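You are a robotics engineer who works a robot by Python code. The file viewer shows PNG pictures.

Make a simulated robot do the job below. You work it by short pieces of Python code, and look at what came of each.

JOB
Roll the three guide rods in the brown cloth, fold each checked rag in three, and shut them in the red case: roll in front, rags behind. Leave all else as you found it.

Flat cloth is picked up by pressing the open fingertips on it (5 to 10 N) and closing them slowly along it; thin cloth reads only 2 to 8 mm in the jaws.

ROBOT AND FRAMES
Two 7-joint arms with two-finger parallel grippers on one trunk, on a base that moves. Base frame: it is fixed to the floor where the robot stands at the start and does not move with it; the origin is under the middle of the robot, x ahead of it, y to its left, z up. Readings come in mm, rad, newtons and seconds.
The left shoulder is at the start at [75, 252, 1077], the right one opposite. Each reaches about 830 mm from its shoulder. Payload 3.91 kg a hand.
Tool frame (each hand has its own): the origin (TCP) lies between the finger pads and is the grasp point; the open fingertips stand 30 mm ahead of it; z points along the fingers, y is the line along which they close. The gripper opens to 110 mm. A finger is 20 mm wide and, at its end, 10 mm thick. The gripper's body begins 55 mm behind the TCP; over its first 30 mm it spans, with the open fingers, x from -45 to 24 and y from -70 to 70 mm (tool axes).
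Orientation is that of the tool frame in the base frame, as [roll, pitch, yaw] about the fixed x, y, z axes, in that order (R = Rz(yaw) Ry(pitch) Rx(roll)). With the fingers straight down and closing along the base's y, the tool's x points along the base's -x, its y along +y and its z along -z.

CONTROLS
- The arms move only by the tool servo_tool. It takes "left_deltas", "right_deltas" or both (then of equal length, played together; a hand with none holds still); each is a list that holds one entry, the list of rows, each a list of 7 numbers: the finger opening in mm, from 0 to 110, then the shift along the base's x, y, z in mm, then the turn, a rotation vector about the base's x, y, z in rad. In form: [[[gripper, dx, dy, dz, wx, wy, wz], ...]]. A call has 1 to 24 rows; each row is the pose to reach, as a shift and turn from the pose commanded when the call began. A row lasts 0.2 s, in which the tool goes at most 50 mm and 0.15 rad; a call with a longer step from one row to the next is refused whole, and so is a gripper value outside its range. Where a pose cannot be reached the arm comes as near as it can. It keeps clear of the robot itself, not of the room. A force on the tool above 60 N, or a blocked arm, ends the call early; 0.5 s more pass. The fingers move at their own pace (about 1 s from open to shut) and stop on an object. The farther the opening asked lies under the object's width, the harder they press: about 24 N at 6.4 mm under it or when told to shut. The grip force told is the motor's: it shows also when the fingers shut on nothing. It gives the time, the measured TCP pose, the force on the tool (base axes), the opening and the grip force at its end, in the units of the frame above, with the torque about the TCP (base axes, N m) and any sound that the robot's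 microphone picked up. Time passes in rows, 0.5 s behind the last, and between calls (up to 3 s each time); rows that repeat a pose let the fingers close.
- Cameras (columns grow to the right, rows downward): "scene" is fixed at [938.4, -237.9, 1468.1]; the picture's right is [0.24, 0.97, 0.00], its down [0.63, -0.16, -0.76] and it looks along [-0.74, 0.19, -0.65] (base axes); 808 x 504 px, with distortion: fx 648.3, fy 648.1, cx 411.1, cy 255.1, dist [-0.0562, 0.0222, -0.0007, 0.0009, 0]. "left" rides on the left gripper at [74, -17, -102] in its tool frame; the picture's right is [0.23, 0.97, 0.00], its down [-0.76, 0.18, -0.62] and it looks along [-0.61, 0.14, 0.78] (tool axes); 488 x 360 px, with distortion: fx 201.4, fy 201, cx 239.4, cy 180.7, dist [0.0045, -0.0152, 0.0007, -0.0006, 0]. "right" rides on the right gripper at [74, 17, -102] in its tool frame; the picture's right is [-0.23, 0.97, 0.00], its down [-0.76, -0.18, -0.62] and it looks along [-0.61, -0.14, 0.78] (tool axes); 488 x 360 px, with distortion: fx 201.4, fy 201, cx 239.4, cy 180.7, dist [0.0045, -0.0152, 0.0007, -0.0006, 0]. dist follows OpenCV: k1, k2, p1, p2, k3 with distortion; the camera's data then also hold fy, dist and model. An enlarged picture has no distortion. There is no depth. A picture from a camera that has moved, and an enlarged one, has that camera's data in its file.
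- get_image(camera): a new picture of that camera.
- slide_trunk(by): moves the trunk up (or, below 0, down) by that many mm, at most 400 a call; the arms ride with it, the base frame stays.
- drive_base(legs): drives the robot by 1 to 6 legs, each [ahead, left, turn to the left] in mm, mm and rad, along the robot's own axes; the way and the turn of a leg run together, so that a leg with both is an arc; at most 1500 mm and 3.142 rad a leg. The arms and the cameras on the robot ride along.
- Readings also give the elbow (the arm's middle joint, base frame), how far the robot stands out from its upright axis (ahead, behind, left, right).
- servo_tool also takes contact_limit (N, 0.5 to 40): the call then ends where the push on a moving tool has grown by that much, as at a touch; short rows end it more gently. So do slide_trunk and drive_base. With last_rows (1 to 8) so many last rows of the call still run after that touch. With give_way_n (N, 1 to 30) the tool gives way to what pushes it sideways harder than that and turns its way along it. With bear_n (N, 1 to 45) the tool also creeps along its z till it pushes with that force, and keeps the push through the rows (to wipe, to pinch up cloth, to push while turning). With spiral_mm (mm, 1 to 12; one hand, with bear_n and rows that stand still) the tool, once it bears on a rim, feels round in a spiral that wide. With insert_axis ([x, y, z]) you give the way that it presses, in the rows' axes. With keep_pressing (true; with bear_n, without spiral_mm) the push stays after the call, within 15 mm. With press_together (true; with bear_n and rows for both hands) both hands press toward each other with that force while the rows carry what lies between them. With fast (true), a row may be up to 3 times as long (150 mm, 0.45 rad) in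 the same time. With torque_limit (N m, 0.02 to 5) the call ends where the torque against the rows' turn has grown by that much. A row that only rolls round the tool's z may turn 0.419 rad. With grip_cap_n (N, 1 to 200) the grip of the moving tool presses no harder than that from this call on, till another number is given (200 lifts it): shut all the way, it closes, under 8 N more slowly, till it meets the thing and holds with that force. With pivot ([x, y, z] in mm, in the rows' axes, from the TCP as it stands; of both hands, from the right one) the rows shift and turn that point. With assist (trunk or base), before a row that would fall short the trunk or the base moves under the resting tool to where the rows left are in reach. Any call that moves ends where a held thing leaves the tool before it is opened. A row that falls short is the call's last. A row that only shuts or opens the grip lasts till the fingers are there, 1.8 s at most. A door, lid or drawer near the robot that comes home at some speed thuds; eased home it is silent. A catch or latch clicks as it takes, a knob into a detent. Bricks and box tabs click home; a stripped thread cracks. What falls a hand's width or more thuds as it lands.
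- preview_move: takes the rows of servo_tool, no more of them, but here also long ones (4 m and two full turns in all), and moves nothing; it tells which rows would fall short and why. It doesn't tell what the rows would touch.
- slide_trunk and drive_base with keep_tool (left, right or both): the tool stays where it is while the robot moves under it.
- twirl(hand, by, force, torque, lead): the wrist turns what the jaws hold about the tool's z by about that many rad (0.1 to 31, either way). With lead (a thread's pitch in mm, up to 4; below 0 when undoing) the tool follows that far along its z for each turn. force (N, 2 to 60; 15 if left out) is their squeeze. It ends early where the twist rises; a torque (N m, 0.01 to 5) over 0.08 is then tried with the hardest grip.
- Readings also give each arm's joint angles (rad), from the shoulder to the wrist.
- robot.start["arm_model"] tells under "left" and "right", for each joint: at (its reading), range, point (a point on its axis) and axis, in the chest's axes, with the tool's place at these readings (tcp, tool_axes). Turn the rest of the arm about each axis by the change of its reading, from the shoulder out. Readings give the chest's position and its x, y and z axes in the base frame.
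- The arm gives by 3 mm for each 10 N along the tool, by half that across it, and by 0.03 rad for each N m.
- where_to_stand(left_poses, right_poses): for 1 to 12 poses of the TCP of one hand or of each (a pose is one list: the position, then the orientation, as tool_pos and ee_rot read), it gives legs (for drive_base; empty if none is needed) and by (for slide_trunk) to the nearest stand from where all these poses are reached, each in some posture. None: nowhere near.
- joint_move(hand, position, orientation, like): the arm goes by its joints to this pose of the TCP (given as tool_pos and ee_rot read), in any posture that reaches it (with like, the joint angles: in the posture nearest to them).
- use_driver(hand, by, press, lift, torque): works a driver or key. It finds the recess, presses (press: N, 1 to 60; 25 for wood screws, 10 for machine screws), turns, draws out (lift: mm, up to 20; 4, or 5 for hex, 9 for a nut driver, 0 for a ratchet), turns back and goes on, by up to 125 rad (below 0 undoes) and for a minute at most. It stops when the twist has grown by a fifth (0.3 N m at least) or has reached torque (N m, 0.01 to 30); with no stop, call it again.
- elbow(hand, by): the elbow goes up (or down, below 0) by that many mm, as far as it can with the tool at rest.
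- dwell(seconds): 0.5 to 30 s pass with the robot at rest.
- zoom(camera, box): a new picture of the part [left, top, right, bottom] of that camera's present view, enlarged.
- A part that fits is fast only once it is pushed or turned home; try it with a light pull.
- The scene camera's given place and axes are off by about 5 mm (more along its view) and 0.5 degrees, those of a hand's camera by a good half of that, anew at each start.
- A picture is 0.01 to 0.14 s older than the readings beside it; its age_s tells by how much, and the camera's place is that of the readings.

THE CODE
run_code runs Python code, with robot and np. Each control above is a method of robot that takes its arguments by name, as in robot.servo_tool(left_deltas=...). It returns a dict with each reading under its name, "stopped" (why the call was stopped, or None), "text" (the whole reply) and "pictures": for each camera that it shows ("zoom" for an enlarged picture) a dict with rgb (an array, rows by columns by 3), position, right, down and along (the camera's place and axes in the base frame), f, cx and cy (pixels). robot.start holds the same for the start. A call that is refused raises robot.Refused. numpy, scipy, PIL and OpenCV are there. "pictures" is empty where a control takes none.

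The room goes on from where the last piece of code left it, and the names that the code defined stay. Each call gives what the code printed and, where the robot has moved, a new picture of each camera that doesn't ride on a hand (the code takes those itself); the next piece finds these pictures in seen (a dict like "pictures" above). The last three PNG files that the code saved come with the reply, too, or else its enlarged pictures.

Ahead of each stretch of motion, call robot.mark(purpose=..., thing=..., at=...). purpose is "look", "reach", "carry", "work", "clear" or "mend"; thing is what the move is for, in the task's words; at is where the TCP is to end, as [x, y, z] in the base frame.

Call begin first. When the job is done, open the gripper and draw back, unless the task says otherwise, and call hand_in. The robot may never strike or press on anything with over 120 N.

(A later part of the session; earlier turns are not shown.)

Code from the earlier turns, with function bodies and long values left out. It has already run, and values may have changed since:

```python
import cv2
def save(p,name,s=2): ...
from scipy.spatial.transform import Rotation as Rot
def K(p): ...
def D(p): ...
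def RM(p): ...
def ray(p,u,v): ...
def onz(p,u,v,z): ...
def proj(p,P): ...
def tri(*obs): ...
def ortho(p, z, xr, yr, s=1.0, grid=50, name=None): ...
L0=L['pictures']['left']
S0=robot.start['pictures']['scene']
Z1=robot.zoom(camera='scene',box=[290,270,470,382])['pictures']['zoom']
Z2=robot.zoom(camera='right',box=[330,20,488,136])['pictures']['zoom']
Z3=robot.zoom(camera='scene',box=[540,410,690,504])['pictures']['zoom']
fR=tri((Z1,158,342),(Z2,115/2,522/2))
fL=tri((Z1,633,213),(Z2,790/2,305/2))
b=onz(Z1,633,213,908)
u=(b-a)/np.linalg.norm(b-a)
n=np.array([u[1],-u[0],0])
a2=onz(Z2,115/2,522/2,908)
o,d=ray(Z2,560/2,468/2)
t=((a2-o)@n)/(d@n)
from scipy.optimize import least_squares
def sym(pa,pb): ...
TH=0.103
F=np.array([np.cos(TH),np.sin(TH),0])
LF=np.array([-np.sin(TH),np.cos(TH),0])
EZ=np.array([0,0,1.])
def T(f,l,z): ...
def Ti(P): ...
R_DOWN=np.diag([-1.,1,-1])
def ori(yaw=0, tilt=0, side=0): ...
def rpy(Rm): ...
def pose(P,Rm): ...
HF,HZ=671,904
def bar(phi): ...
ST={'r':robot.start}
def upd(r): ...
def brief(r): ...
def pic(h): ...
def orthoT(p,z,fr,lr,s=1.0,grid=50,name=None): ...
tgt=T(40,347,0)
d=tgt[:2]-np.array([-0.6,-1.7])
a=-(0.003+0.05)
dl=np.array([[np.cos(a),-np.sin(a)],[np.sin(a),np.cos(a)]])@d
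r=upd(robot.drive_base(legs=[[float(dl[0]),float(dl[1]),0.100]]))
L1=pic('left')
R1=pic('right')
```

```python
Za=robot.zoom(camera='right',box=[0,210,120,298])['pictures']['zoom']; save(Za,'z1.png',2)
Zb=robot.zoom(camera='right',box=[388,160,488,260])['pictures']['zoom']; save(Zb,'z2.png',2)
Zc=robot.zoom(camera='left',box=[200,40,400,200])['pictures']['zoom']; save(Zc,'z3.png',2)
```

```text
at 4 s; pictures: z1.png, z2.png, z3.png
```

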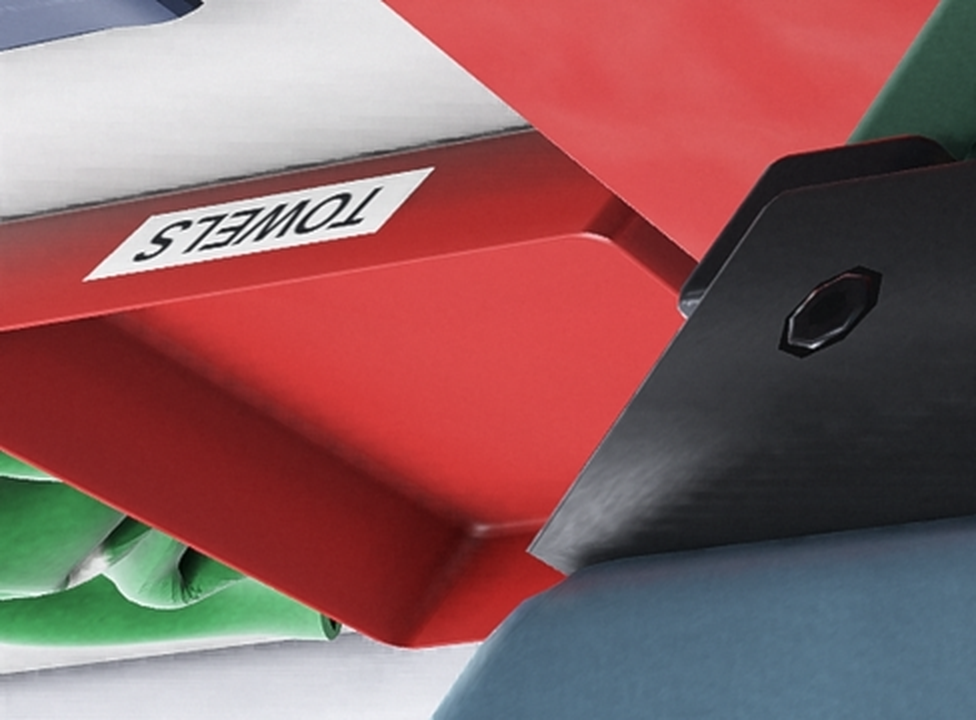

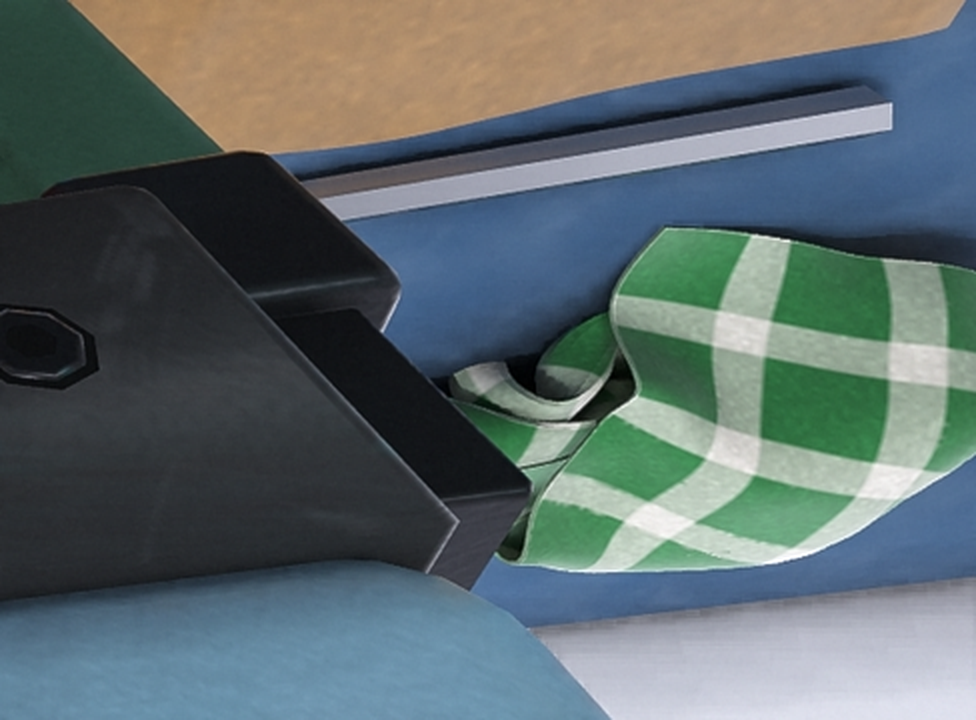

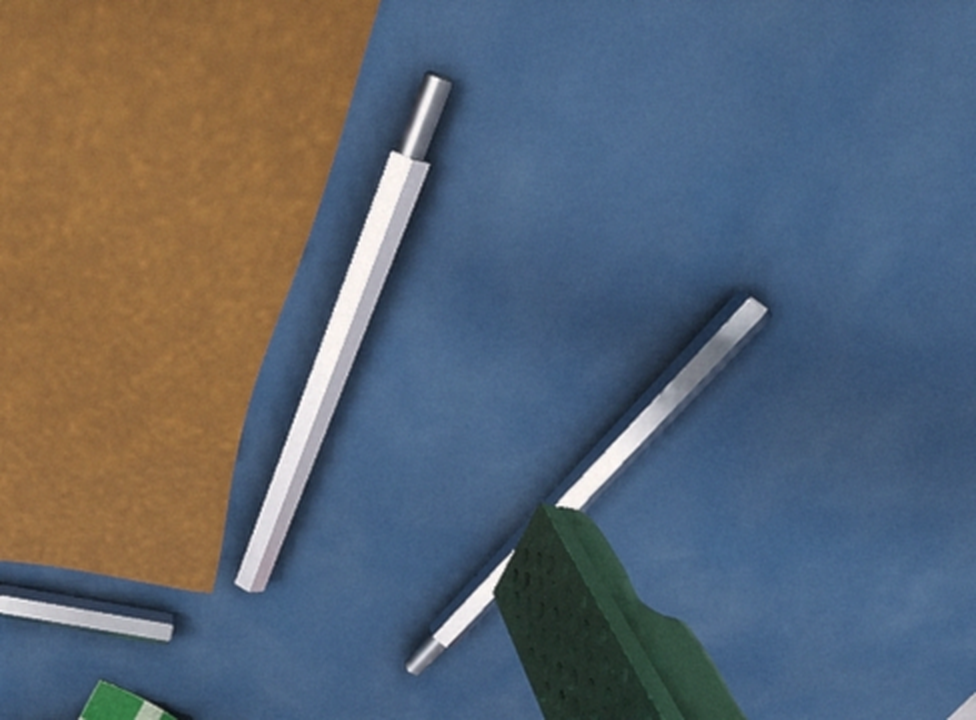

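```python
def t3(*o):
    X,e=tri(*o); return Ti(X).round(1),e
def oz(p,u,v,z): return Ti(onz(p,u,v,z)).round(1)
print('cloth far-left',t3((L1,479/2,342/2),(L0,817/2,398/2)), t3((L1,479/2,342/2),(Zb,945/2,30/2)))
print('cloth far-right',t3((L1,151/2,276/2),(L0,557/2,371/2)),t3((L1,151/2,276/2),(S0,787,490)))
print('rod C end',t3((Zc,172/2,632/2),(Zb,892/2,116/2)))
print('rod A far',t3((Zc,250/2,585/2),(L0,838/2,393/2)))
for n,(u,v,z) in dict(A_pin=(438,77,828),A_sh=(409,157,835),A_far=(249,585,835),B_near=(757,305,835),B_sh=(441,640,835),B_pin=(412,668,828),C_end=(172,632,835),C_mid=(0,604,835)).items():
    print(n,oz(Zc,u/2,v/2,z))
print('cloth near corners',oz(S0,619,288,821),oz(S0,790,241,821),oz(S0,787,490,821))
print('C pin', oz(L0,614/2,403/2,828))
# ---- reach model
AM=robot.start['arm_model']
def fk_chest(h,q):
    m=AM[h]; Rm=np.eye(3); t=np.zeros(3); pts=[]
    for i in range(7):
        p=np.array(m['point'][i]); a=np.array(m['axis'][i]); a=a/np.linalg.norm(a)
        pts.append(Rm@p+t)
        Ri=Rot.from_rotvec(a*(q[i]-m['at'][i])).as_matrix()
        t=t+Rm@(p-Ri@p); Rm=Rm@Ri
    return Rm@np.array(m['tcp'])+t, Rm@np.array(m['tool_axes']).T, pts
def chest(r=None):
    r=r or ST['r']; return np.array(r['chest position']),np.array(r['chest axes']).T
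def fk(h,q,ch=None):
    c,C=ch or chest(); p,Rm,pts=fk_chest(h,q); return c+C@p,C@Rm,[c+C@x for x in pts]
for h in ('left','right'):
    p,Rm,pts=fk(h,r[h+'_joint angles']); print(p.round(1),rpy(Rm),[Ti(x).round() for x in pts])
```

```text
cloth far-left (array([709.9, 500.5, 828.9]), [1.0, 1.0]) (array([712.7, 500.5, 827.2]), [2.3, 2.3])
cloth far-right (array([705.1, 177.1, 829.3]), [2.6, 2.6]) (array([709.2, 174.5, 822.5]), [2.7, 2.7])
rod C end (array([730.9, 483.7, 841. ]), [1.7, 1.7])
rod A far (array([697.3, 515.4, 833.7]), [0.6, 0.6])
A_pin [484.2 525.9 828. ]
A_sh [508.1 523.4 835. ]
A_far [697.3 514.7 835. ]
B_near [526.2 671.1 835. ]
B_sh [708.6 616.5 835. ]
B_pin [734.8 612.5 828. ]
C_end [733.6 484.7 835. ]
C_mid [735.1 400.3 835. ]
cloth near corners [370.4 186.6 821. ] [372.9 509.5 821. ] [710.9 177.5 821. ]
C pin [750.9 259.5 828. ]
[ 484.3  511.8 1075.4] [-3.1413701136594243, 0.007145776939664339, -3.0430635748918036] [array([ 117.,  530., 1077.]), array([ 117.,  600., 1077.]), array([ 195.,  647., 1117.]), array([ 392.,  729., 1215.]), array([ 454.,  651., 1240.]), array([ 533.,  459., 1265.]), array([ 533.,  459., 1210.])]
[ 442.    53.7 1058.8] [3.1405606711656864, 0.004532237756805335, -3.043990006615375] [array([ 116.,  166., 1077.]), array([ 116.,   96., 1077.]), array([ 130.,   14., 1132.]), array([ 192., -169., 1265.]), array([ 284., -125., 1271.]), array([ 444.,    8., 1249.]), array([ 444.,    8., 1194.])]
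at 4 s; pictures: none, as the robot has not moved
```

```python
from scipy.spatial.transform import Slerp
from scipy.interpolate import PchipInterpolator
CMD={}
def meas(h,r=None):
    r=r or ST['r']; return np.array(r[h+'_tool_pos'],float),Rot.from_euler('xyz',r[h+'_ee_rot']).as_matrix()
def sync(hs=('left','right'),grip=False):
    for h in hs:
        p,Rm=meas(h); g=CMD[h][2] if (h in CMD and not grip) else ST['r'][h+'_width']
        CMD[h]=(p,Rm,g)
sync(grip=True)
rad=np.radians
def O(yaw=0,tilt=0,side=0): return ori(rad(yaw),rad(tilt),rad(side))
def W(f,l,z,Rm=None,g=None): return (T(f,l,z),Rm,g)
def fill(h,wps):
    out=[CMD[h]]
    for p,Rm,g in wps: out.append((np.array(p,float),out[-1][1] if Rm is None else Rm,out[-1][2] if g is None else g))
    return out
def row(h,p,Rm,g,ref=None):
    p0,R0,_=ref or CMD[h]
    return [float(np.clip(g,0,110))]+(p-p0).tolist()+Rot.from_matrix(Rm@R0.T).as_rotvec().tolist()
def preview(left=None,right=None):
    kw={}
    for h,w in (('left',left),('right',right)):
        if w: kw[h+'_deltas']=[[row(h,*x) for x in fill(h,w)[1:]]]
    r=robot.preview_move(**kw); print(r['text']); return r
def plan(left=None,right=None,v=40,w=0.13,smooth=True):
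    P={h:fill(h,x) for h,x in (('left',left),('right',right)) if x}
    n=len(next(iter(P.values()))); assert all(len(x)==n for x in P.values())
    vs=np.broadcast_to(v,(n-1,))
    dur=[]
    for i in range(n-1):
        dur.append(max(max(np.linalg.norm(x[i+1][0]-x[i][0])/vs[i],Rot.from_matrix(x[i+1][1]@x[i][1].T).magnitude()/w) for x in P.values()))
    dur=np.maximum(dur,0.5); tt=np.r_[0,np.cumsum(dur)]
    N=int(np.ceil(tt[-1]-1e-6))
    while True:
        ts=np.linspace(0,tt[-1],N+1); out={}; ok=True
        for h,x in P.items():
            pts=np.array([Ti(a[0]) for a in x])
            pp=PchipInterpolator(tt,pts)(ts) if (smooth and n>2) else np.stack([np.interp(ts,tt,pts[:,k]) for k in range(3)],1)
            rr=Slerp(tt,Rot.from_matrix([a[1] for a in x]))(ts)
            gg=[x[min(n-1,max(1,int(np.searchsorted(tt,t-1e-6))))][2] for t in ts]
            if np.linalg.norm(np.diff(pp,axis=0),axis=1).max()>49 or (rr[1:]*rr[:-1].inv()).magnitude().max()>0.148: ok=False
            out[h]=[(T(*pp[i]),rr[i].as_matrix(),gg[i]) for i in range(1,N+1)]
        if ok: return out
        N+=1
def play(tr,**kw):
    N=len(next(iter(tr.values()))); k=int(np.ceil(N/24)); cuts=np.linspace(0,N,k+1).round().astype(int)
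    for a,b in zip(cuts[:-1],cuts[1:]):
        args={h+'_deltas':[[row(h,*x) for x in tr[h][a:b]]] for h in tr}
        r=upd(robot.servo_tool(**args,**kw))
        for h in tr: CMD[h]=tr[h][b-1]
        err={h:(np.linalg.norm(meas(h)[0]-CMD[h][0]),Rot.from_matrix(meas(h)[1]@CMD[h][1].T).magnitude()) for h in tr}
        extra=[s for s in r['text'].split('\n') if not any(s.startswith(z) for z in ('t:','left_','right_','trunk travel','robot x','stands out','chest '))]
        if extra: print('NOTE:',extra)
        if r['stopped'] or 'bear_n' in kw or 'give_way_n' in kw: sync(list(tr))
        if r['stopped']: print('STOPPED',r['stopped']); break
        if any(e[0]>6 or e[1]>0.06 for e in err.values()) and 'bear_n' not in kw: print('ERR',err); break
    return r
def go(left=None,right=None,v=40,w=0.13,smooth=True,quiet=False,**kw):
    r=play(plan(left,right,v,w,smooth),**kw)
    if not quiet: brief(r)
    return r
def grip(left=None,right=None,n=2,quiet=False,**kw):
    tr={h:[(CMD[h][0],CMD[h][1],g)]*n for h,g in (('left',left),('right',right)) if g is not None}
    r=play(tr,**kw)
    if not quiet: brief(r)
    return r
for s in (-1,1):
    print('left yaw',s*90)
    preview(left=[W(600,519,920,O(-3)),W(600,519,855),W(560,450,920,O(s*45)),W(470,343,855,O(s*90)),W(617,644,855,O(-17)),W(490,343,855,O(s*90)),W(390,423,855,O(s*90)),W(470,423,855,O(s*90,40)),W(470,423,855,O(s*90,-40))])
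    print('right yaw',s*90)
    preview(right=[W(520,150,1000,O(s*45)),W(730,380,920,O(s*90,20)),W(730,380,853),W(470,343,855,O(s*90)),W(390,263,855,O(s*90)),W(470,263,855,O(s*90,40)),W(470,263,855,O(s*90,-40))])
```

```text
left yaw -90
left hand would fall short: row 4, 5, 6, 7, 9 (row 4: joint 7 at its end (1 is at the shoulder); short by 38.0 mm and 0.209 rad; another posture of the arm reaches the last pose; with assist the robot looks for a place from which the rows are in reach)
right yaw -90
right hand would fall short: row 2, 3, 4, 5, 6, 7 (row 2: joint 2 at its end (1 is at the shoulder); short by 239.0 mm and 0.628 rad; another posture of the arm reaches the last pose; with assist the robot looks for a place from which the rows are in reach)
left yaw 90
every row is in reach
right yaw 90
right hand would fall short: row 2, 3, 4, 5, 6, 7 (row 2: joint 2 at its end (1 is at the shoulder); short by 250.0 mm and 0.663 rad; another posture of the arm reaches the last pose; with assist the robot looks for a place from which the rows are in reach)
at 4 s; pictures: scene
```

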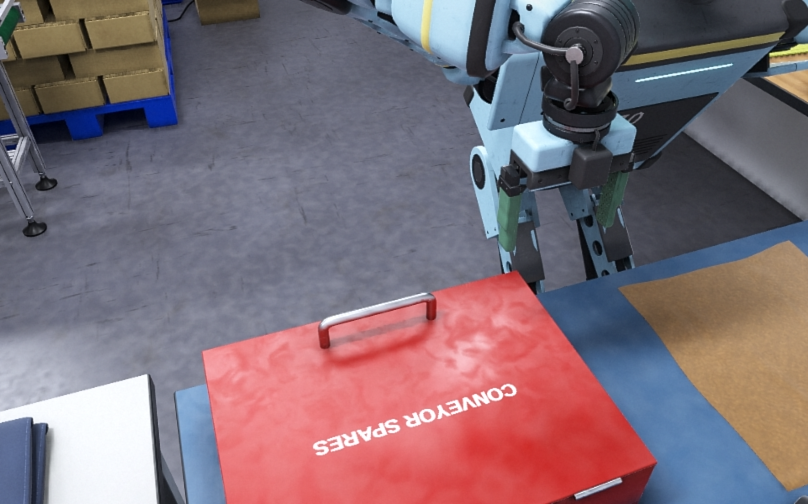

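```python
LO=np.array([x[0] for x in AM['left']['range']]); HI=np.array([x[1] for x in AM['left']['range']])
PRE={h:(np.array(AM[h]['point'],float),np.array([np.array(a)/np.linalg.norm(a) for a in AM[h]['axis']]),np.array(AM[h]['at']),np.array(AM[h]['tcp'],float),Rot.from_matrix(np.array(AM[h]['tool_axes']).T).as_matrix()) for h in ('left','right')}
def rod(a,t):
    Kx=np.array([[0,-a[2],a[1]],[a[2],0,-a[0]],[-a[1],a[0],0]]); return np.eye(3)+np.sin(t)*Kx+(1-np.cos(t))*Kx@Kx
def fkj(h,q,ch):
    P,A,at,tcp,TA=PRE[h]; t=ch[0].copy(); Rm=ch[1].copy(); ps=[];ax=[]
    for i in range(7):
        ps.append(Rm@P[i]+t); ax.append(Rm@A[i]); Ri=rod(A[i],q[i]-at[i]); t=t+Rm@(P[i]-Ri@P[i]); Rm=Rm@Ri
    p=Rm@tcp+t; ps=np.array(ps); ax=np.array(ax)
    return p,Rm@TA,np.vstack([np.cross(ax,p-ps).T/300,ax.T]),ps
def ik(h,p,Rm,q0,ch=None,it=80,center=0.15):
    ch=ch or chest(); q=np.array(q0,float)
    for k in range(it):
        pp,RR,J,ps=fkj(h,q,ch); e=np.r_[(p-pp)/300,cv2.Rodrigues(Rm@RR.T)[0].ravel()]
        Jp=J.T@np.linalg.inv(J@J.T+1e-3*np.eye(6)); dq=Jp@e
        if k<it-12:
            g=1/np.maximum(q-LO,0.05)**2-1/np.maximum(HI-q,0.05)**2; gn=(np.eye(7)-Jp@J)@g
            dq+=np.clip(center*gn*0.2,-0.05,0.05)
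        m=np.abs(dq).max(); dq*=min(1,0.3/max(m,1e-9)); q=np.clip(q+dq,LO,HI)
    pp,RR,J,ps=fkj(h,q,ch)
    return q,np.linalg.norm(p-pp)+100*np.linalg.norm(cv2.Rodrigues(Rm@RR.T)[0]),np.minimum(q-LO,HI-q).min(),Ti(ps[3])
def chest_at(f,l,dyaw=0):
    c,C=chest(); rb=np.array(ST['r']['robot x, y, heading']); Rz=Rot.from_rotvec(EZ*(TH+dyaw-rb[2])).as_matrix()
    return T(f,l,0)+Rz@(c-np.array([rb[0],rb[1],0])),Rz@C
def chain(h,wps,q0,ch=None):
    q=q0; Rm=None
    for p,R_,_ in wps:
        Rm=R_ if R_ is not None else Rm
        q,e,m,el=ik(h,p,Rm,q,ch); print('  ',Ti(p).round(),q.round(2),'err %.0f margin %.2f'%(e,m),el.round())
QU=[1.6,0.8,-1.0,1.4,-0.8,1.2,-1.5]; QF=[1.6,0.8,-1.0,1.4,2.2,-1.2,1.2]
for nm,q0 in (('unflipped',QU),('flipped',QF)):
  for s in (1,-1):
    print('right',nm,s)
    chain('right',[W(520,150,1000,O(0)),W(730,380,853,O(s*90,20)),W(470,343,855,O(s*90)),W(390,263,855,O(s*90)),W(470,263,855,O(s*90,40)),W(470,263,855,O(s*90,-40))],q0)
for nm,q0 in (('unflipped',QU),('flipped',QF)):
  for s in (1,-1):
    print('left',nm,s)
    chain('left',[W(600,519,855,O(0)),W(730,390,853,O(s*90,20)),W(470,343,855,O(s*90)),W(390,423,855,O(s*90)),W(470,423,855,O(s*90,40)),W(470,423,855,O(s*90,-40))],q0)
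```

```text
right unflipped 1
   [ 520.  150. 1000.] [ 2.46  0.77 -1.66  1.89 -1.29  1.64 -2.02] err 0 margin 0.37 [ 361. -113. 1162.]
   [730. 380. 853.] [ 2.16 -0.15 -1.91  0.73 -1.56  1.16 -3.  ] err 79 margin 0.00 [ 441.  173. 1082.]
   [470. 343. 855.] [ 2.14  0.26 -1.69  1.85 -1.58  1.46 -3.  ] err 13 margin 0.00 [ 444.   37. 1080.]
   [390. 263. 855.] [ 2.31  0.48 -1.87  2.28 -1.58  1.3  -2.94] err 0 margin 0.06 [ 420.  -33. 1126.]
   [470. 263. 855.] [ 2.37  0.36 -2.09  2.37 -2.35  1.46 -2.54] err 0 margin 0.14 [4.290e+02 1.000e+00 1.142e+03]
   [470. 263. 855.] [ 1.66  0.31 -1.13  1.48 -1.34  2.01 -3.  ] err 61 margin 0.00 [412.  20. 944.]
right unflipped -1
   [ 520.  150. 1000.] [ 2.46  0.77 -1.66  1.89 -1.29  1.64 -2.02] err 0 margin 0.37 [ 361. -113. 1162.]
   [730. 380. 853.] [ 2.05 -0.13 -1.61  0.72 -1.86  1.28 -0.67] err 0 margin 0.27 [ 441.  169. 1054.]
   [470. 343. 855.] [ 2.18  0.26 -1.73  1.85 -1.56  1.42  0.01] err 0 margin 0.59 [ 444.   39. 1092.]
   [390. 263. 855.] [ 2.17  0.51 -1.74  2.28 -1.63  1.43  0.2 ] err 0 margin 0.23 [ 420.  -41. 1089.]
   [470. 263. 855.] [ 2.24  0.42 -1.97  2.37 -2.39  1.56  0.5 ] err 0 margin 0.14 [ 429.  -16. 1104.]
   [470. 263. 855.] [ 2.18  0.34 -1.9   1.49 -0.86  1.61 -0.53] err 0 margin 0.40 [ 438.   10. 1088.]
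right flipped 1
   [ 520.  150. 1000.] [ 2.45  0.77 -1.65  1.89  1.85 -1.64  1.13] err 0 margin 0.37 [ 362. -114. 1160.]
   [730. 380. 853.] [ 1.99 -0.13 -1.46  0.72  1.13 -1.33 -0.69] err 0 margin 0.27 [ 439.  169. 1040.]
   [470. 343. 855.] [ 2.14  0.26 -1.69  1.85  1.56 -1.45  0.01] err 0 margin 0.55 [ 444.   37. 1081.]
   [390. 263. 855.] [ 2.15  0.51 -1.72  2.28  1.51 -1.45  0.2 ] err 0 margin 0.23 [ 420.  -42. 1083.]
   [470. 263. 855.] [ 2.17  0.45 -1.91  2.37  0.73 -1.6   0.45] err 0 margin 0.14 [ 428.  -23. 1084.]
   [470. 263. 855.] [ 2.13  0.36 -1.82  1.49  2.22 -1.66 -0.49] err 0 margin 0.35 [ 437.    6. 1073.]
right flipped -1
   [ 520.  150. 1000.] [ 2.45  0.77 -1.65  1.89  1.85 -1.64  1.13] err 0 margin 0.37 [ 362. -114. 1160.]
   [730. 380. 853.] [ 1.96 -0.14 -1.38  0.72  1.05 -1.36  2.43] err 0 margin 0.26 [ 438.  171. 1032.]
   [470. 343. 855.] [ 1.64  0.19 -1.16  1.85  1.17 -1.97  3.  ] err 5 margin 0.00 [416.  60. 936.]
   [390. 263. 855.] [ 1.49  0.4  -1.07  2.28  1.22 -2.01  3.  ] err 37 margin 0.00 [380. -10. 903.]
   [470. 263. 855.] [ 1.42  0.45 -1.22  2.37  0.34 -1.98  2.95] err 0 margin 0.02 [361. -22. 884.]
   [470. 263. 855.] [ 2.2   0.34 -1.93  1.49  2.3  -1.59  2.6 ] err 0 margin 0.40 [ 439.   12. 1094.]
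left unflipped 1
   [600. 519. 855.] [ 2.14  0.59 -1.7   1.59 -1.55  1.46 -2.14] err 0 margin 0.55 [ 410.  760. 1080.]
   [730. 390. 853.] [ 2.07  0.12 -1.63  1.01 -1.86  1.27 -0.62] err 0 margin 0.52 [ 450.  610. 1058.]
   [470. 343. 855.] [ 2.18  0.23 -1.73  1.83 -1.55  1.42  0.02] err 0 margin 0.59 [ 447.  647. 1092.]
   [390. 423. 855.] [ 2.18  0.48 -1.74  2.26 -1.62  1.43  0.22] err 0 margin 0.25 [ 426.  726. 1090.]
   [470. 423. 855.] [ 2.25  0.39 -1.98  2.36 -2.37  1.56  0.52] err 0 margin 0.16 [ 435.  699. 1107.]
   [470. 423. 855.] [ 2.18  0.32 -1.89  1.48 -0.86  1.61 -0.51] err 0 margin 0.40 [ 442.  678. 1086.]
left unflipped -1
   [600. 519. 855.] [ 2.14  0.59 -1.7   1.59 -1.55  1.46 -2.14] err 0 margin 0.55 [ 410.  760. 1080.]
   [730. 390. 853.] [ 2.23  0.09 -1.97  1.02 -1.56  1.1  -3.  ] err 73 margin 0.00 [ 450.  600. 1103.]
   [470. 343. 855.] [ 2.13  0.24 -1.68  1.83 -1.58  1.46 -3.  ] err 12 margin 0.00 [ 447.  649. 1079.]
   [390. 423. 855.] [ 2.28  0.46 -1.84  2.26 -1.58  1.33 -2.92] err 0 margin 0.08 [ 426.  720. 1120.]
   [470. 423. 855.] [ 2.37  0.33 -2.08  2.36 -2.33  1.46 -2.53] err 0 margin 0.16 [ 434.  683. 1143.]
   [470. 423. 855.] [ 1.65  0.29 -1.12  1.47 -1.35  2.01 -3.  ] err 59 margin 0.00 [415. 668. 942.]
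left flipped 1
   [600. 519. 855.] [ 2.1   0.59 -1.64  1.59  1.55 -1.49  1.  ] err 0 margin 0.51 [ 410.  761. 1069.]
   [730. 390. 853.] [ 1.88  0.1  -1.26  1.01  0.95 -1.45  2.43] err 0 margin 0.50 [ 444.  604. 1008.]
   [470. 343. 855.] [ 1.62  0.16 -1.14  1.83  1.15 -1.99  3.  ] err 5 margin 0.00 [416. 624. 930.]
   [390. 423. 855.] [ 1.49  0.37 -1.08  2.27  1.21 -2.01  3.  ] err 41 margin 0.00 [384. 696. 901.]
   [470. 423. 855.] [ 1.37  0.4  -1.19  2.36  0.29 -2.01  2.9 ] err 3 margin 0.00 [358. 702. 870.]
   [470. 423. 855.] [ 2.2   0.32 -1.92  1.48  2.31 -1.59  2.61] err 0 margin 0.39 [ 442.  676. 1093.]
left flipped -1
   [600. 519. 855.] [ 2.1   0.59 -1.64  1.59  1.55 -1.49  1.  ] err 0 margin 0.51 [ 410.  761. 1069.]
   [730. 390. 853.] [ 1.97  0.12 -1.44  1.01  1.11 -1.37 -0.66] err 0 margin 0.52 [ 448.  609. 1032.]
   [470. 343. 855.] [ 2.14  0.24 -1.69  1.83  1.56 -1.45  0.02] err 0 margin 0.55 [ 447.  649. 1081.]
   [390. 423. 855.] [ 2.15  0.48 -1.72  2.26  1.51 -1.45  0.22] err 0 margin 0.25 [ 426.  727. 1083.]
   [470. 423. 855.] [ 2.19  0.41 -1.92  2.36  0.75 -1.6   0.47] err 0 margin 0.16 [ 434.  706. 1089.]
   [470. 423. 855.] [ 2.12  0.34 -1.81  1.48  2.22 -1.65 -0.48] err 0 margin 0.35 [ 441.  683. 1071.]
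at 4 s; pictures: none, as the robot has not moved
```

```python
robot.mark(purpose='reach',thing='guide rod (leftmost)',at=T(612,645,925).tolist())
r=go(left=[W(590,610,1010,O(-12),60),W(612,645,925,O(-16.6),45)])
L2=pic('left')
robot.mark(purpose='reach',thing='guide rod (behind the cloth)',at=T(690,375,975).tolist())
Rm=O(90,20); p=T(690,375,975)
q,e,m,el=ik('right',p,Rm,[2.0,-0.1,-1.46,0.72,1.13,-1.33,-0.69]); print(q,e,m,el)
try:
    r=upd(robot.joint_move(hand='right',position=p.tolist(),orientation=rpy(Rm),like=q.tolist())); sync(['right']); brief(r)
except robot.Refused as ex: print('refused',ex)
R2=pic('right'); save(L2,'l.png'); save(R2,'r.png')
```

```text
NOTE: ["left joints allow a turn about the tool's z of: [0.175, -5.76]"]
t=5.9 stopped=None
left: T[612.2 645.4 925.1] w=44.6 g=0.0 F=[-0.2 -0.2  0.3] q=[2.321, 0.826, -1.761, 1.55, -1.429, 1.534, -2.716] elbowT=[ 361.  824. 1122.]
right: T[ 444.8    7.2 1059. ] w=109.9 g=0.0 F=[ 0.1 -0.  -0.2] q=[0.286, 2.175, 0.518, 2.061, 2.173, -1.459, 0.698] elbowT=[ 191. -170. 1265.]
[ 2.2451449  -0.00357075 -1.53156466  1.03414986  1.3603296  -1.49137774
 -0.53137706] 3.639754730461873e-13 0.3978592522899796 [ 445.23138431  126.23028513 1120.69153538]
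t=8.9 stopped=stopped (right hand): the force on the tool passed its limit at 67 N (the readings are from after the stop); the commanded pose is now the measured one
left: T[612.4 644.5 925.3] w=44.6 g=0.0 F=[-0.2  0.4  0.5] q=[2.325, 0.826, -1.763, 1.55, -1.428, 1.534, -2.714] elbowT=[ 362.  823. 1122.]
right: T[573.3 -88.4 972.6] w=108.5 g=0.1 F=[ 5.3 -3.   7. ] q=[1.196, 1.269, -0.318, 1.705, 1.758, -1.333, 0.447] elbowT=[ 203. -219. 1008.]
at 9 s; hardest force stop 67 N; pictures: scene, l.png, r.png
```

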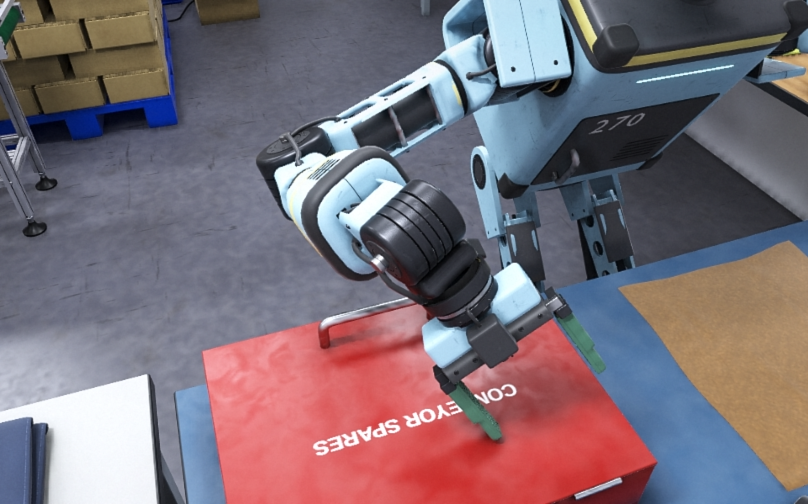

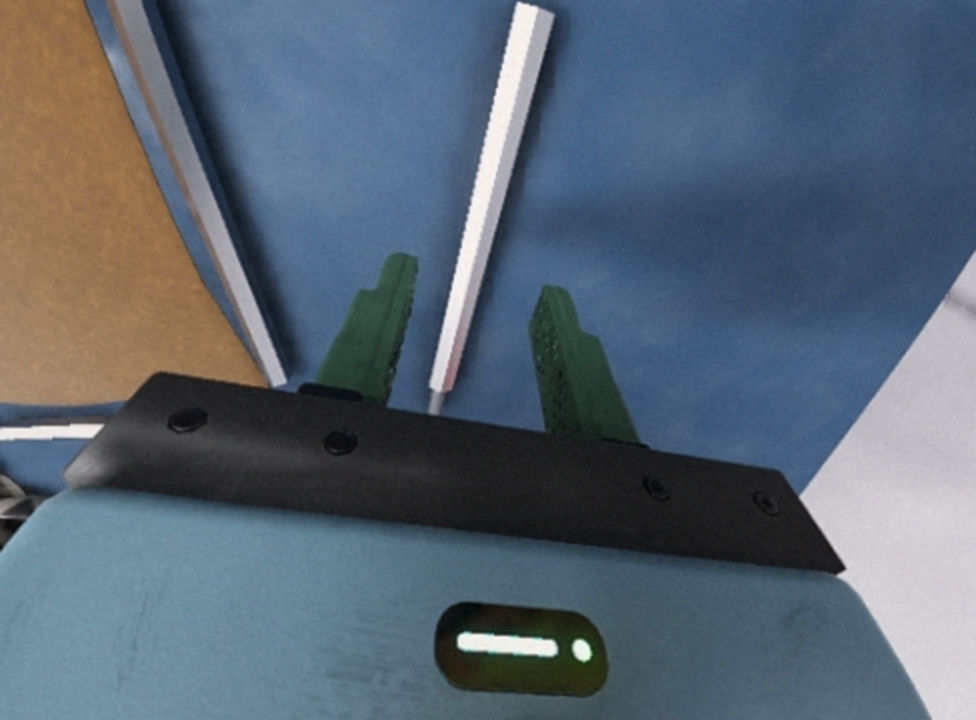

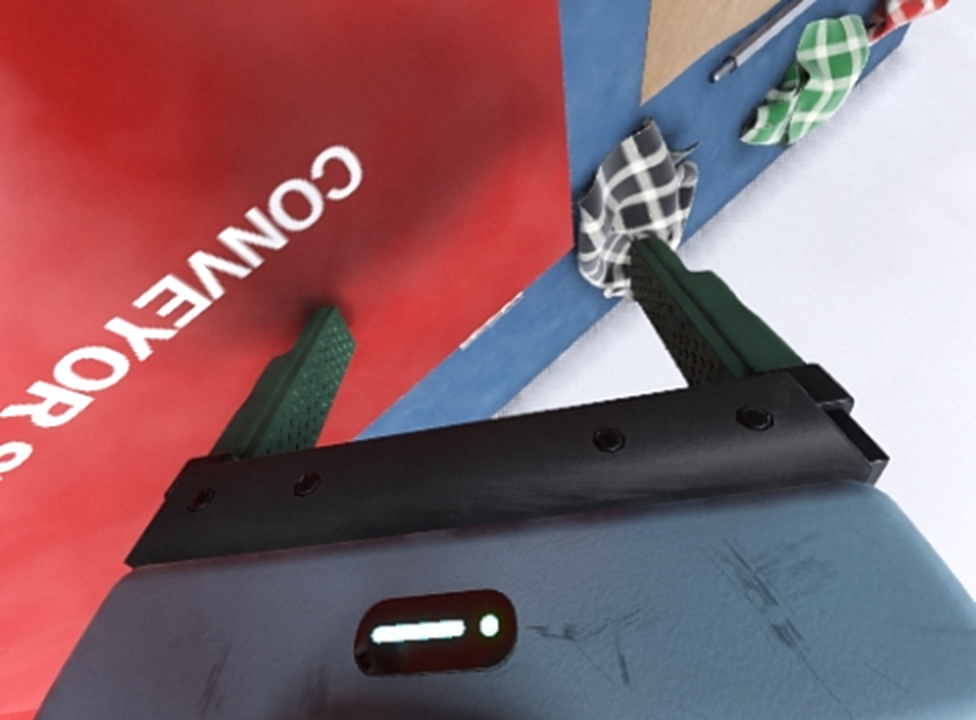

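```python
print(r['text'])
p,Rm=meas('right'); print(Ti(Rm.T).round(2))
preview(right=[W(573,-80,1020),W(600,80,1010,O(50,10,15)),W(690,375,950,O(90,20)),W(725,385,853)])
print('B',oz(L2,534/2,10/2,836),oz(L2,442/2,388/2,836), oz(L2,517/2,3/2,836),oz(L2,554/2,14/2,830))
print('B near',t3((L2,535/2,9/2),(Zc,757/2,305/2)),'B shoulder',t3((L2,442/2,388/2),(Zc,441/2,640/2)))
print('C pin',t3((R2,712/2,80/2),(L0,614/2,403/2)), oz(R2,712/2,80/2,830), oz(R2,728/2,66/2,836))
Zr=robot.zoom(camera='right',box=[270,0,488,160])['pictures']['zoom']; save(Zr,'z1.png',2)
```

```text
t: 8.9
left_tool_pos: [542.9, 704.1, 925.3]
left_ee_rot: [-3.138, 0.0, 2.96]
left_contact_force: [-0.2, 0.4, 0.5]
left_moment: [-0.04, -0.02, 0.0]
left_width: 44.6
left_grasp_force: 0.0
left_joint angles: [2.325, 0.826, -1.763, 1.55, -1.428, 1.534, -2.714]
left_elbow: [275.0, 856.1, 1122.0]
right_tool_pos: [579.4, -29.0, 972.6]
right_ee_rot: [2.499, 0.358, 2.943]
right_contact_force: [5.6, -2.4, 7.0]
right_moment: [-0.25, -0.36, 0.22]
right_width: 108.5
right_grasp_force: 0.1
right_joint angles: [1.196, 1.269, -0.318, 1.705, 1.758, -1.333, 0.447]
right_elbow: [224.1, -196.9, 1008.0]
trunk travel left (down, up): [-341.0, 173.0]
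robot x, y, heading: [7.6, 353.1, 0.101]
stands out: [620.0, 310.0, 550.0, 640.0]
chest position: [62.5, 355.9, 1087.3]
chest axes: [[0.8501, 0.085, -0.5197], [-0.0992, 0.9951, 0.0005], [0.5171, 0.0512, 0.8544]]
stops so far: 1, the hardest at 67 N
stopped (right hand): the force on the tool passed its limit at 67 N (the readings are from after the stop); the commanded pose is now the measured one
[[-0.89  0.28 -0.35]
 [ 0.04  0.83  0.56]
 [ 0.45  0.49 -0.75]]
every row is in reach
B [528.2 670.7 836. ] [709.9 617.2 836. ] [525.9 664.5 836. ] [529.5 678.8 830. ]
B near (array([527.1, 671.6, 833.8]), [0.7, 0.7]) B shoulder (array([709.7, 616.9, 835. ]), [0.9, 0.9])
C pin (array([727.8, 247.8, 847.5]), [3.8, 3.8]) [746.5 277.8 830. ] [737.7 289.  836. ]
at 9 s; pictures: scene, z1.png
```

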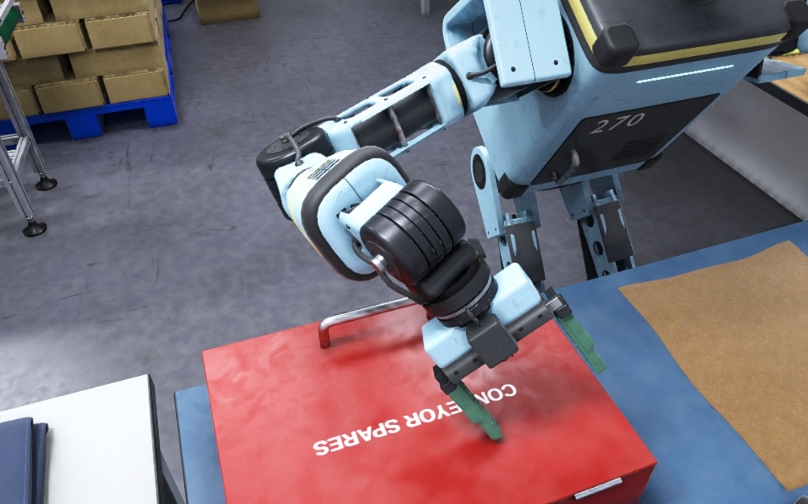

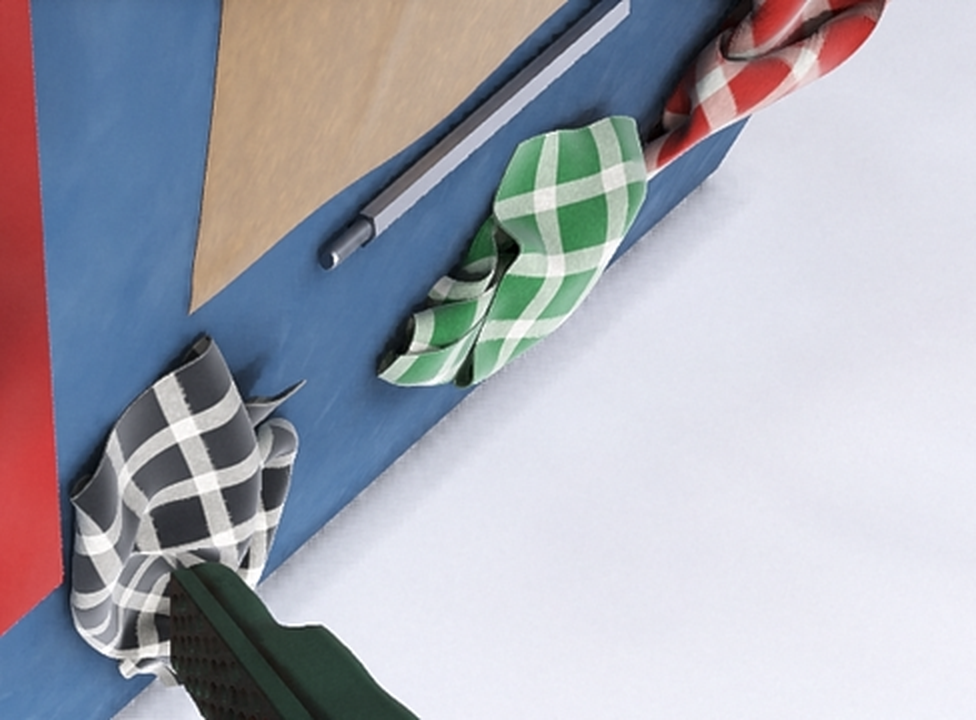

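```python
robot.mark(purpose='mend',thing='lift right hand off the case lid',at=T(600,90,1030).tolist())
r=go(right=[W(571,-85,1020,None,60),W(600,90,1030,O(50,10,12),45)])
if r['right_elbow'][2]>985 and not r['stopped']:
    robot.mark(purpose='reach',thing='guide rod (behind the cloth)',at=T(706,380,925).tolist())
    r=go(right=[W(670,290,990,O(85,17)),W(706,380,925,O(90,20),45)])
    R3=pic('right'); save(R3,'r.png'); orthoT(R3,834,(600,1000),(250,750),2,name='o1.png')
```

```text
NOTE: ["right joints allow a turn about the tool's z of: [2.967, -2.967]", 'stops so far: 1, the hardest at 67 N']
t=11.4 stopped=None
left: T[612.8 642.6 925.1] w=44.6 g=0.1 F=[-0.3 -0.3 -0.1] q=[2.325, 0.826, -1.763, 1.552, -1.428, 1.534, -2.714] elbowT=[ 362.  822. 1122.]
right: T[ 596.5   90.9 1026.1] w=45.4 g=0.0 F=[0.3 0.5 0.2] q=[1.998, 0.801, -0.99, 1.658, 1.578, -1.803, -0.012] elbowT=[ 362. -128. 1063.]
NOTE: ["right joints allow a turn about the tool's z of: [3.84, -2.443]", 'stops so far: 1, the hardest at 67 N']
t=13.7 stopped=None
left: T[612.8 642.3 925.6] w=44.6 g=0.1 F=[ 0.1 -0.   0.1] q=[2.323, 0.826, -1.765, 1.552, -1.428, 1.532, -2.714] elbowT=[ 361.  822. 1123.]
right: T[703.  380.3 921.2] w=45.4 g=0.0 F=[ 0.1 -0.4  0.1] q=[2.054, -0.086, -1.337, 0.887, 1.119, -1.531, -0.627] elbowT=[ 443.  150. 1064.]
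at 14 s; pictures: scene, r.png, o1.png
```

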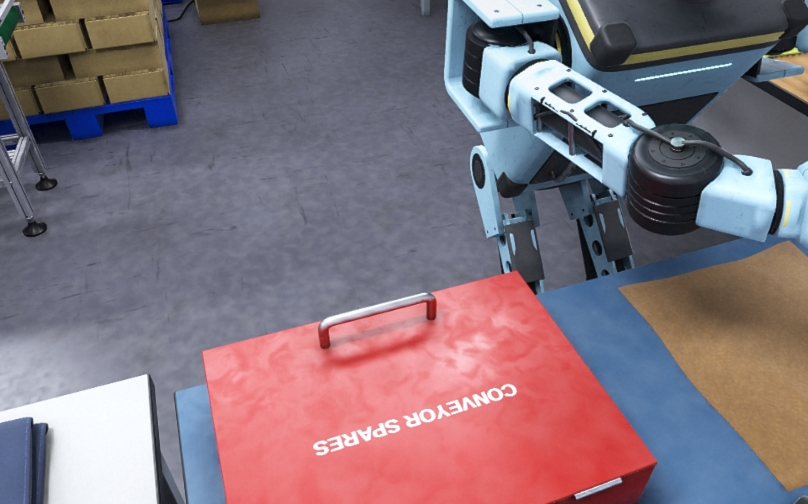

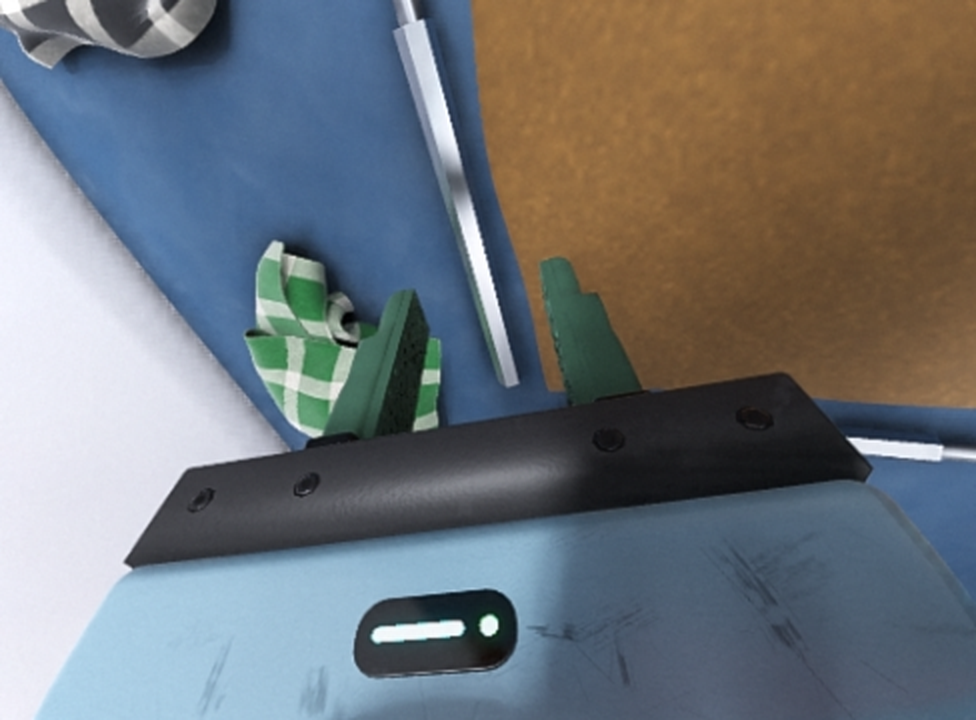

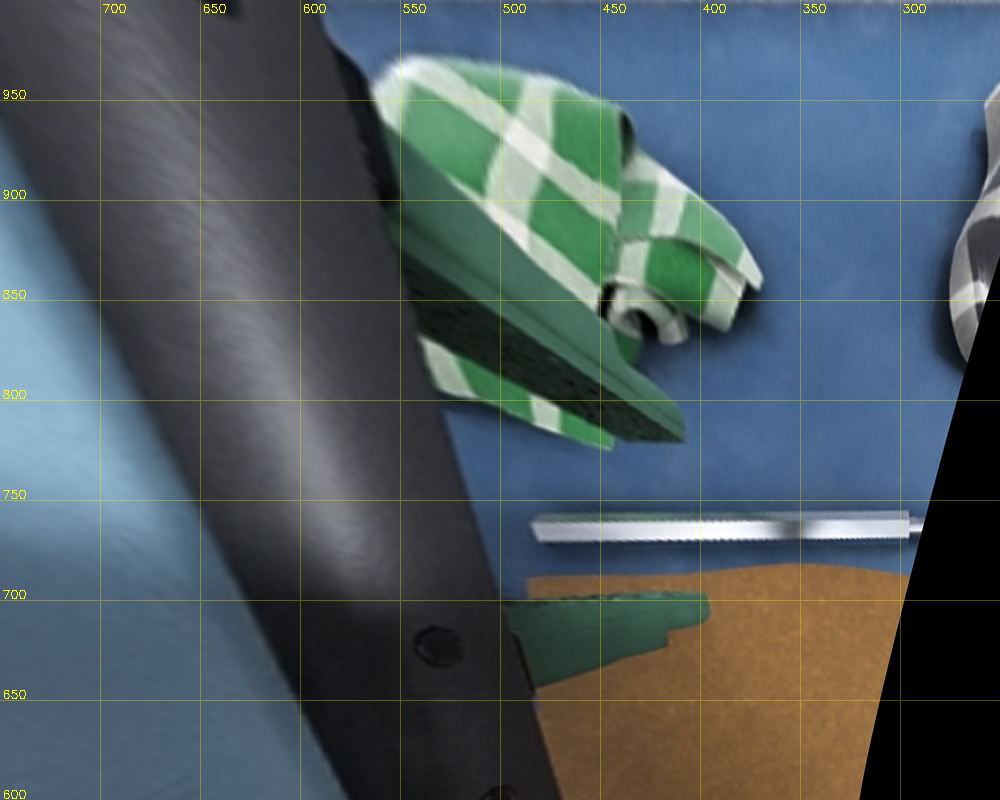

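```python
sync()
def tipW(f,l,z,Rm,g=None): return (T(f,l,z)-30*Rm[:,2],Rm,g)
qr=ST['r']['right_joint angles']
for tilt,side in ((10,0),(12,0),(8,10),(8,15),(5,20),(5,25),(0,30)):
    w=tipW(737,380,828,O(90,tilt,side)); q,e,m,el=ik('right',w[0],w[1],qr); print(tilt,side,q.round(2),round(e,1),round(m,2)); preview(right=[w])
print('C',oz(R3,411/2,25/2,836),oz(R3,510/2,385/2,836),t3((R3,510/2,385/2),(Zr,622/2,8/2)),t3((R3,411/2,25/2),(Zr,372/2,222/2)))
print('cloth corner',t3((R3,549/2,390/2),(L1,479/2,342/2)),t3((Zr,191/2,315/2),(S0,787,490)))
```

```text
10 0 [ 2.05 -0.4  -1.38  0.1   1.25 -1.38 -1.06] 14.8 0.0
right hand would fall short: row 1 (row 1: the arm would meet the robot's body; short by 19.0 mm and 0.035 rad; no clear posture reaches the last pose from here; it does with the base 100.0 mm ahead and 0.0 to the left; it does with the tool turned by [0.052, -0.524, 0.0] rad about the base axes; with assist the robot looks for a place from which the rows are in reach)
12 0 [ 2.05 -0.39 -1.43  0.16  1.29 -1.35 -1.02] 2.3 0.01
right hand would fall short: row 1 (row 1: the arm would meet the robot's body; short by 10.0 mm and 0.017 rad; the last pose is in reach with the trunk moved by -100.0 mm; with assist the robot looks for a place from which the rows are in reach)
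8 10 [ 2.04 -0.31 -1.37  0.19  1.42 -1.33 -1.08] 0.6 0.09
every row is in reach
8 15 [ 2.   -0.16 -1.36  0.46  1.45 -1.31 -0.97] 0.0 0.24
every row is in reach
5 20 [ 2.   -0.19 -1.3   0.32  1.53 -1.31 -1.1 ] 0.0 0.21
every row is in reach
5 25 [ 1.96 -0.1  -1.25  0.47  1.54 -1.28 -1.06] 0.0 0.3
every row is in reach
0 30 [ 1.92 -0.11 -1.06  0.4   1.48 -1.36 -1.16] 11.4 0.29
right hand would fall short: row 1 (row 1: the arm is stretched; short by 7.0 mm and 0.052 rad; the last pose is in reach with the trunk moved by -50.0 mm; with assist the robot looks for a place from which the rows are in reach)
C [735.8 296.6 836. ] [734.7 481.3 836. ] (array([732.3, 475.9, 841.5]), [0.1, 0.1]) (array([735.6, 296.5, 837.2]), [0.3, 0.3])
cloth corner (array([715.4, 501.9, 818.9]), [0.4, 0.4]) (array([711.9, 175. , 827. ]), [1.9, 1.9])
at 14 s; pictures: scene
```

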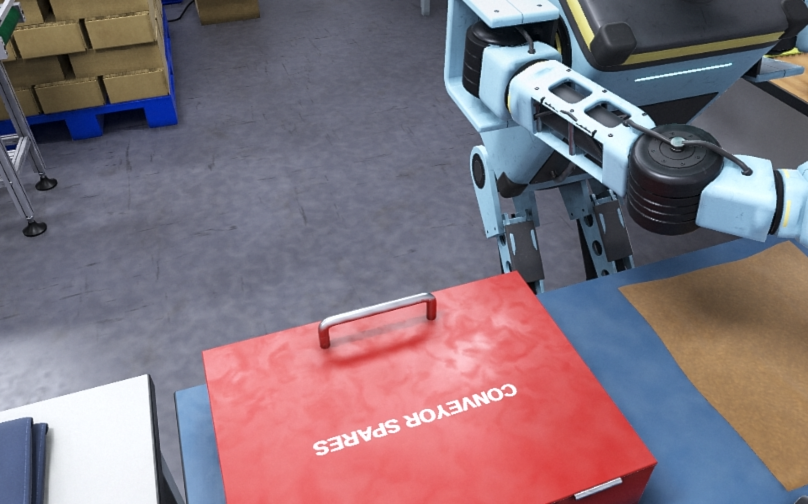

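```python
robot.mark(purpose='reach',thing='two guide rods',at=T(622,643,854).tolist())
RC=O(90,8,15)
r=go(left=[W(622,643,864,O(-16.7),34)],right=[tipW(736,386,840,RC,28)],v=25)
r=go(left=[W(622,643,846)],v=3,contact_limit=3)
r=go(right=[tipW(736,386,820,RC)],v=3,contact_limit=3)
def tip(h): p,Rm=meas(h); return Ti(p+30*Rm[:,2])
print(tip('left'),tip('right'))
save(pic('left'),'l.png'); save(pic('right'),'r.png')
```

```text
NOTE: ["left joints allow a turn about the tool's z of: [0.175, -5.76]", "right joints allow a turn about the tool's z of: [4.014, -1.92]", 'stops so far: 1, the hardest at 67 N']
t=14.7 stopped=None
left: T[622.2 642.5 864. ] w=33.5 g=0.1 F=[-0.3  0.1  0.7] q=[2.211, 0.801, -1.784, 1.508, -1.492, 1.429, -2.731] elbowT=[ 370.  816. 1095.]
right: T[731.1 377.9 868.5] w=28.4 g=0.0 F=[ 0.6 -0.9  0.1] q=[1.977, -0.175, -1.176, 0.473, 1.274, -1.368, -0.96] elbowT=[ 436.  178. 1044.]
NOTE: ["left joints allow a turn about the tool's z of: [0.175, -5.76]", 'stops so far: 1, the hardest at 67 N', "stopped in row 5 (left hand): the force on the tool changed by as much as was asked; the commanded pose now lies on the row's line, as far along as the tool got"]
STOPPED stopped in row 5 (left hand): the force on the tool changed by as much as was asked; the commanded pose now lies on the row's line, as far along as the tool got
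t=16.2 stopped=stopped in row 5 (left hand): the force on the tool changed by as much as was asked; the commanded pose now lies on the row's line, as far along as the tool got
left: T[622.3 642.9 855.9] w=33.5 g=0.0 F=[0.2 0.3 0.6] q=[2.196, 0.801, -1.784, 1.504, -1.503, 1.415, -2.731] elbowT=[ 371.  816. 1091.]
right: T[731.2 377.4 868.7] w=28.4 g=0.0 F=[ 0.2  0.1 -0.1] q=[1.977, -0.171, -1.178, 0.478, 1.272, -1.367, -0.956] elbowT=[ 436.  177. 1044.]
NOTE: ["right joints allow a turn about the tool's z of: [4.014, -1.92]", 'stops so far: 1, the hardest at 67 N', "stopped in row 6 (right hand): the force on the tool changed by as much as was asked; the commanded pose now lies on the row's line, as far along as the tool got"]
STOPPED stopped in row 6 (right hand): the force on the tool changed by as much as was asked; the commanded pose now lies on the row's line, as far along as the tool got
t=18.0 stopped=stopped in row 6 (right hand): the force on the tool changed by as much as was asked; the commanded pose now lies on the row's line, as far along as the tool got
left: T[622.2 642.9 855.9] w=33.5 g=0.0 F=[0.  0.2 0.4] q=[2.196, 0.801, -1.784, 1.504, -1.503, 1.417, -2.731] elbowT=[ 371.  816. 1091.]
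right: T[731.3 377.3 855.9] w=28.4 g=0.0 F=[ 0.2 -0.2  0.4] q=[1.958, -0.178, -1.178, 0.464, 1.262, -1.347, -0.969] elbowT=[ 435.  179. 1038.]
[622.17213857 642.8304526  825.90019361] [735.53594737 384.98673456 827.21376305]
at 18 s; pictures: scene, l.png, r.png
```

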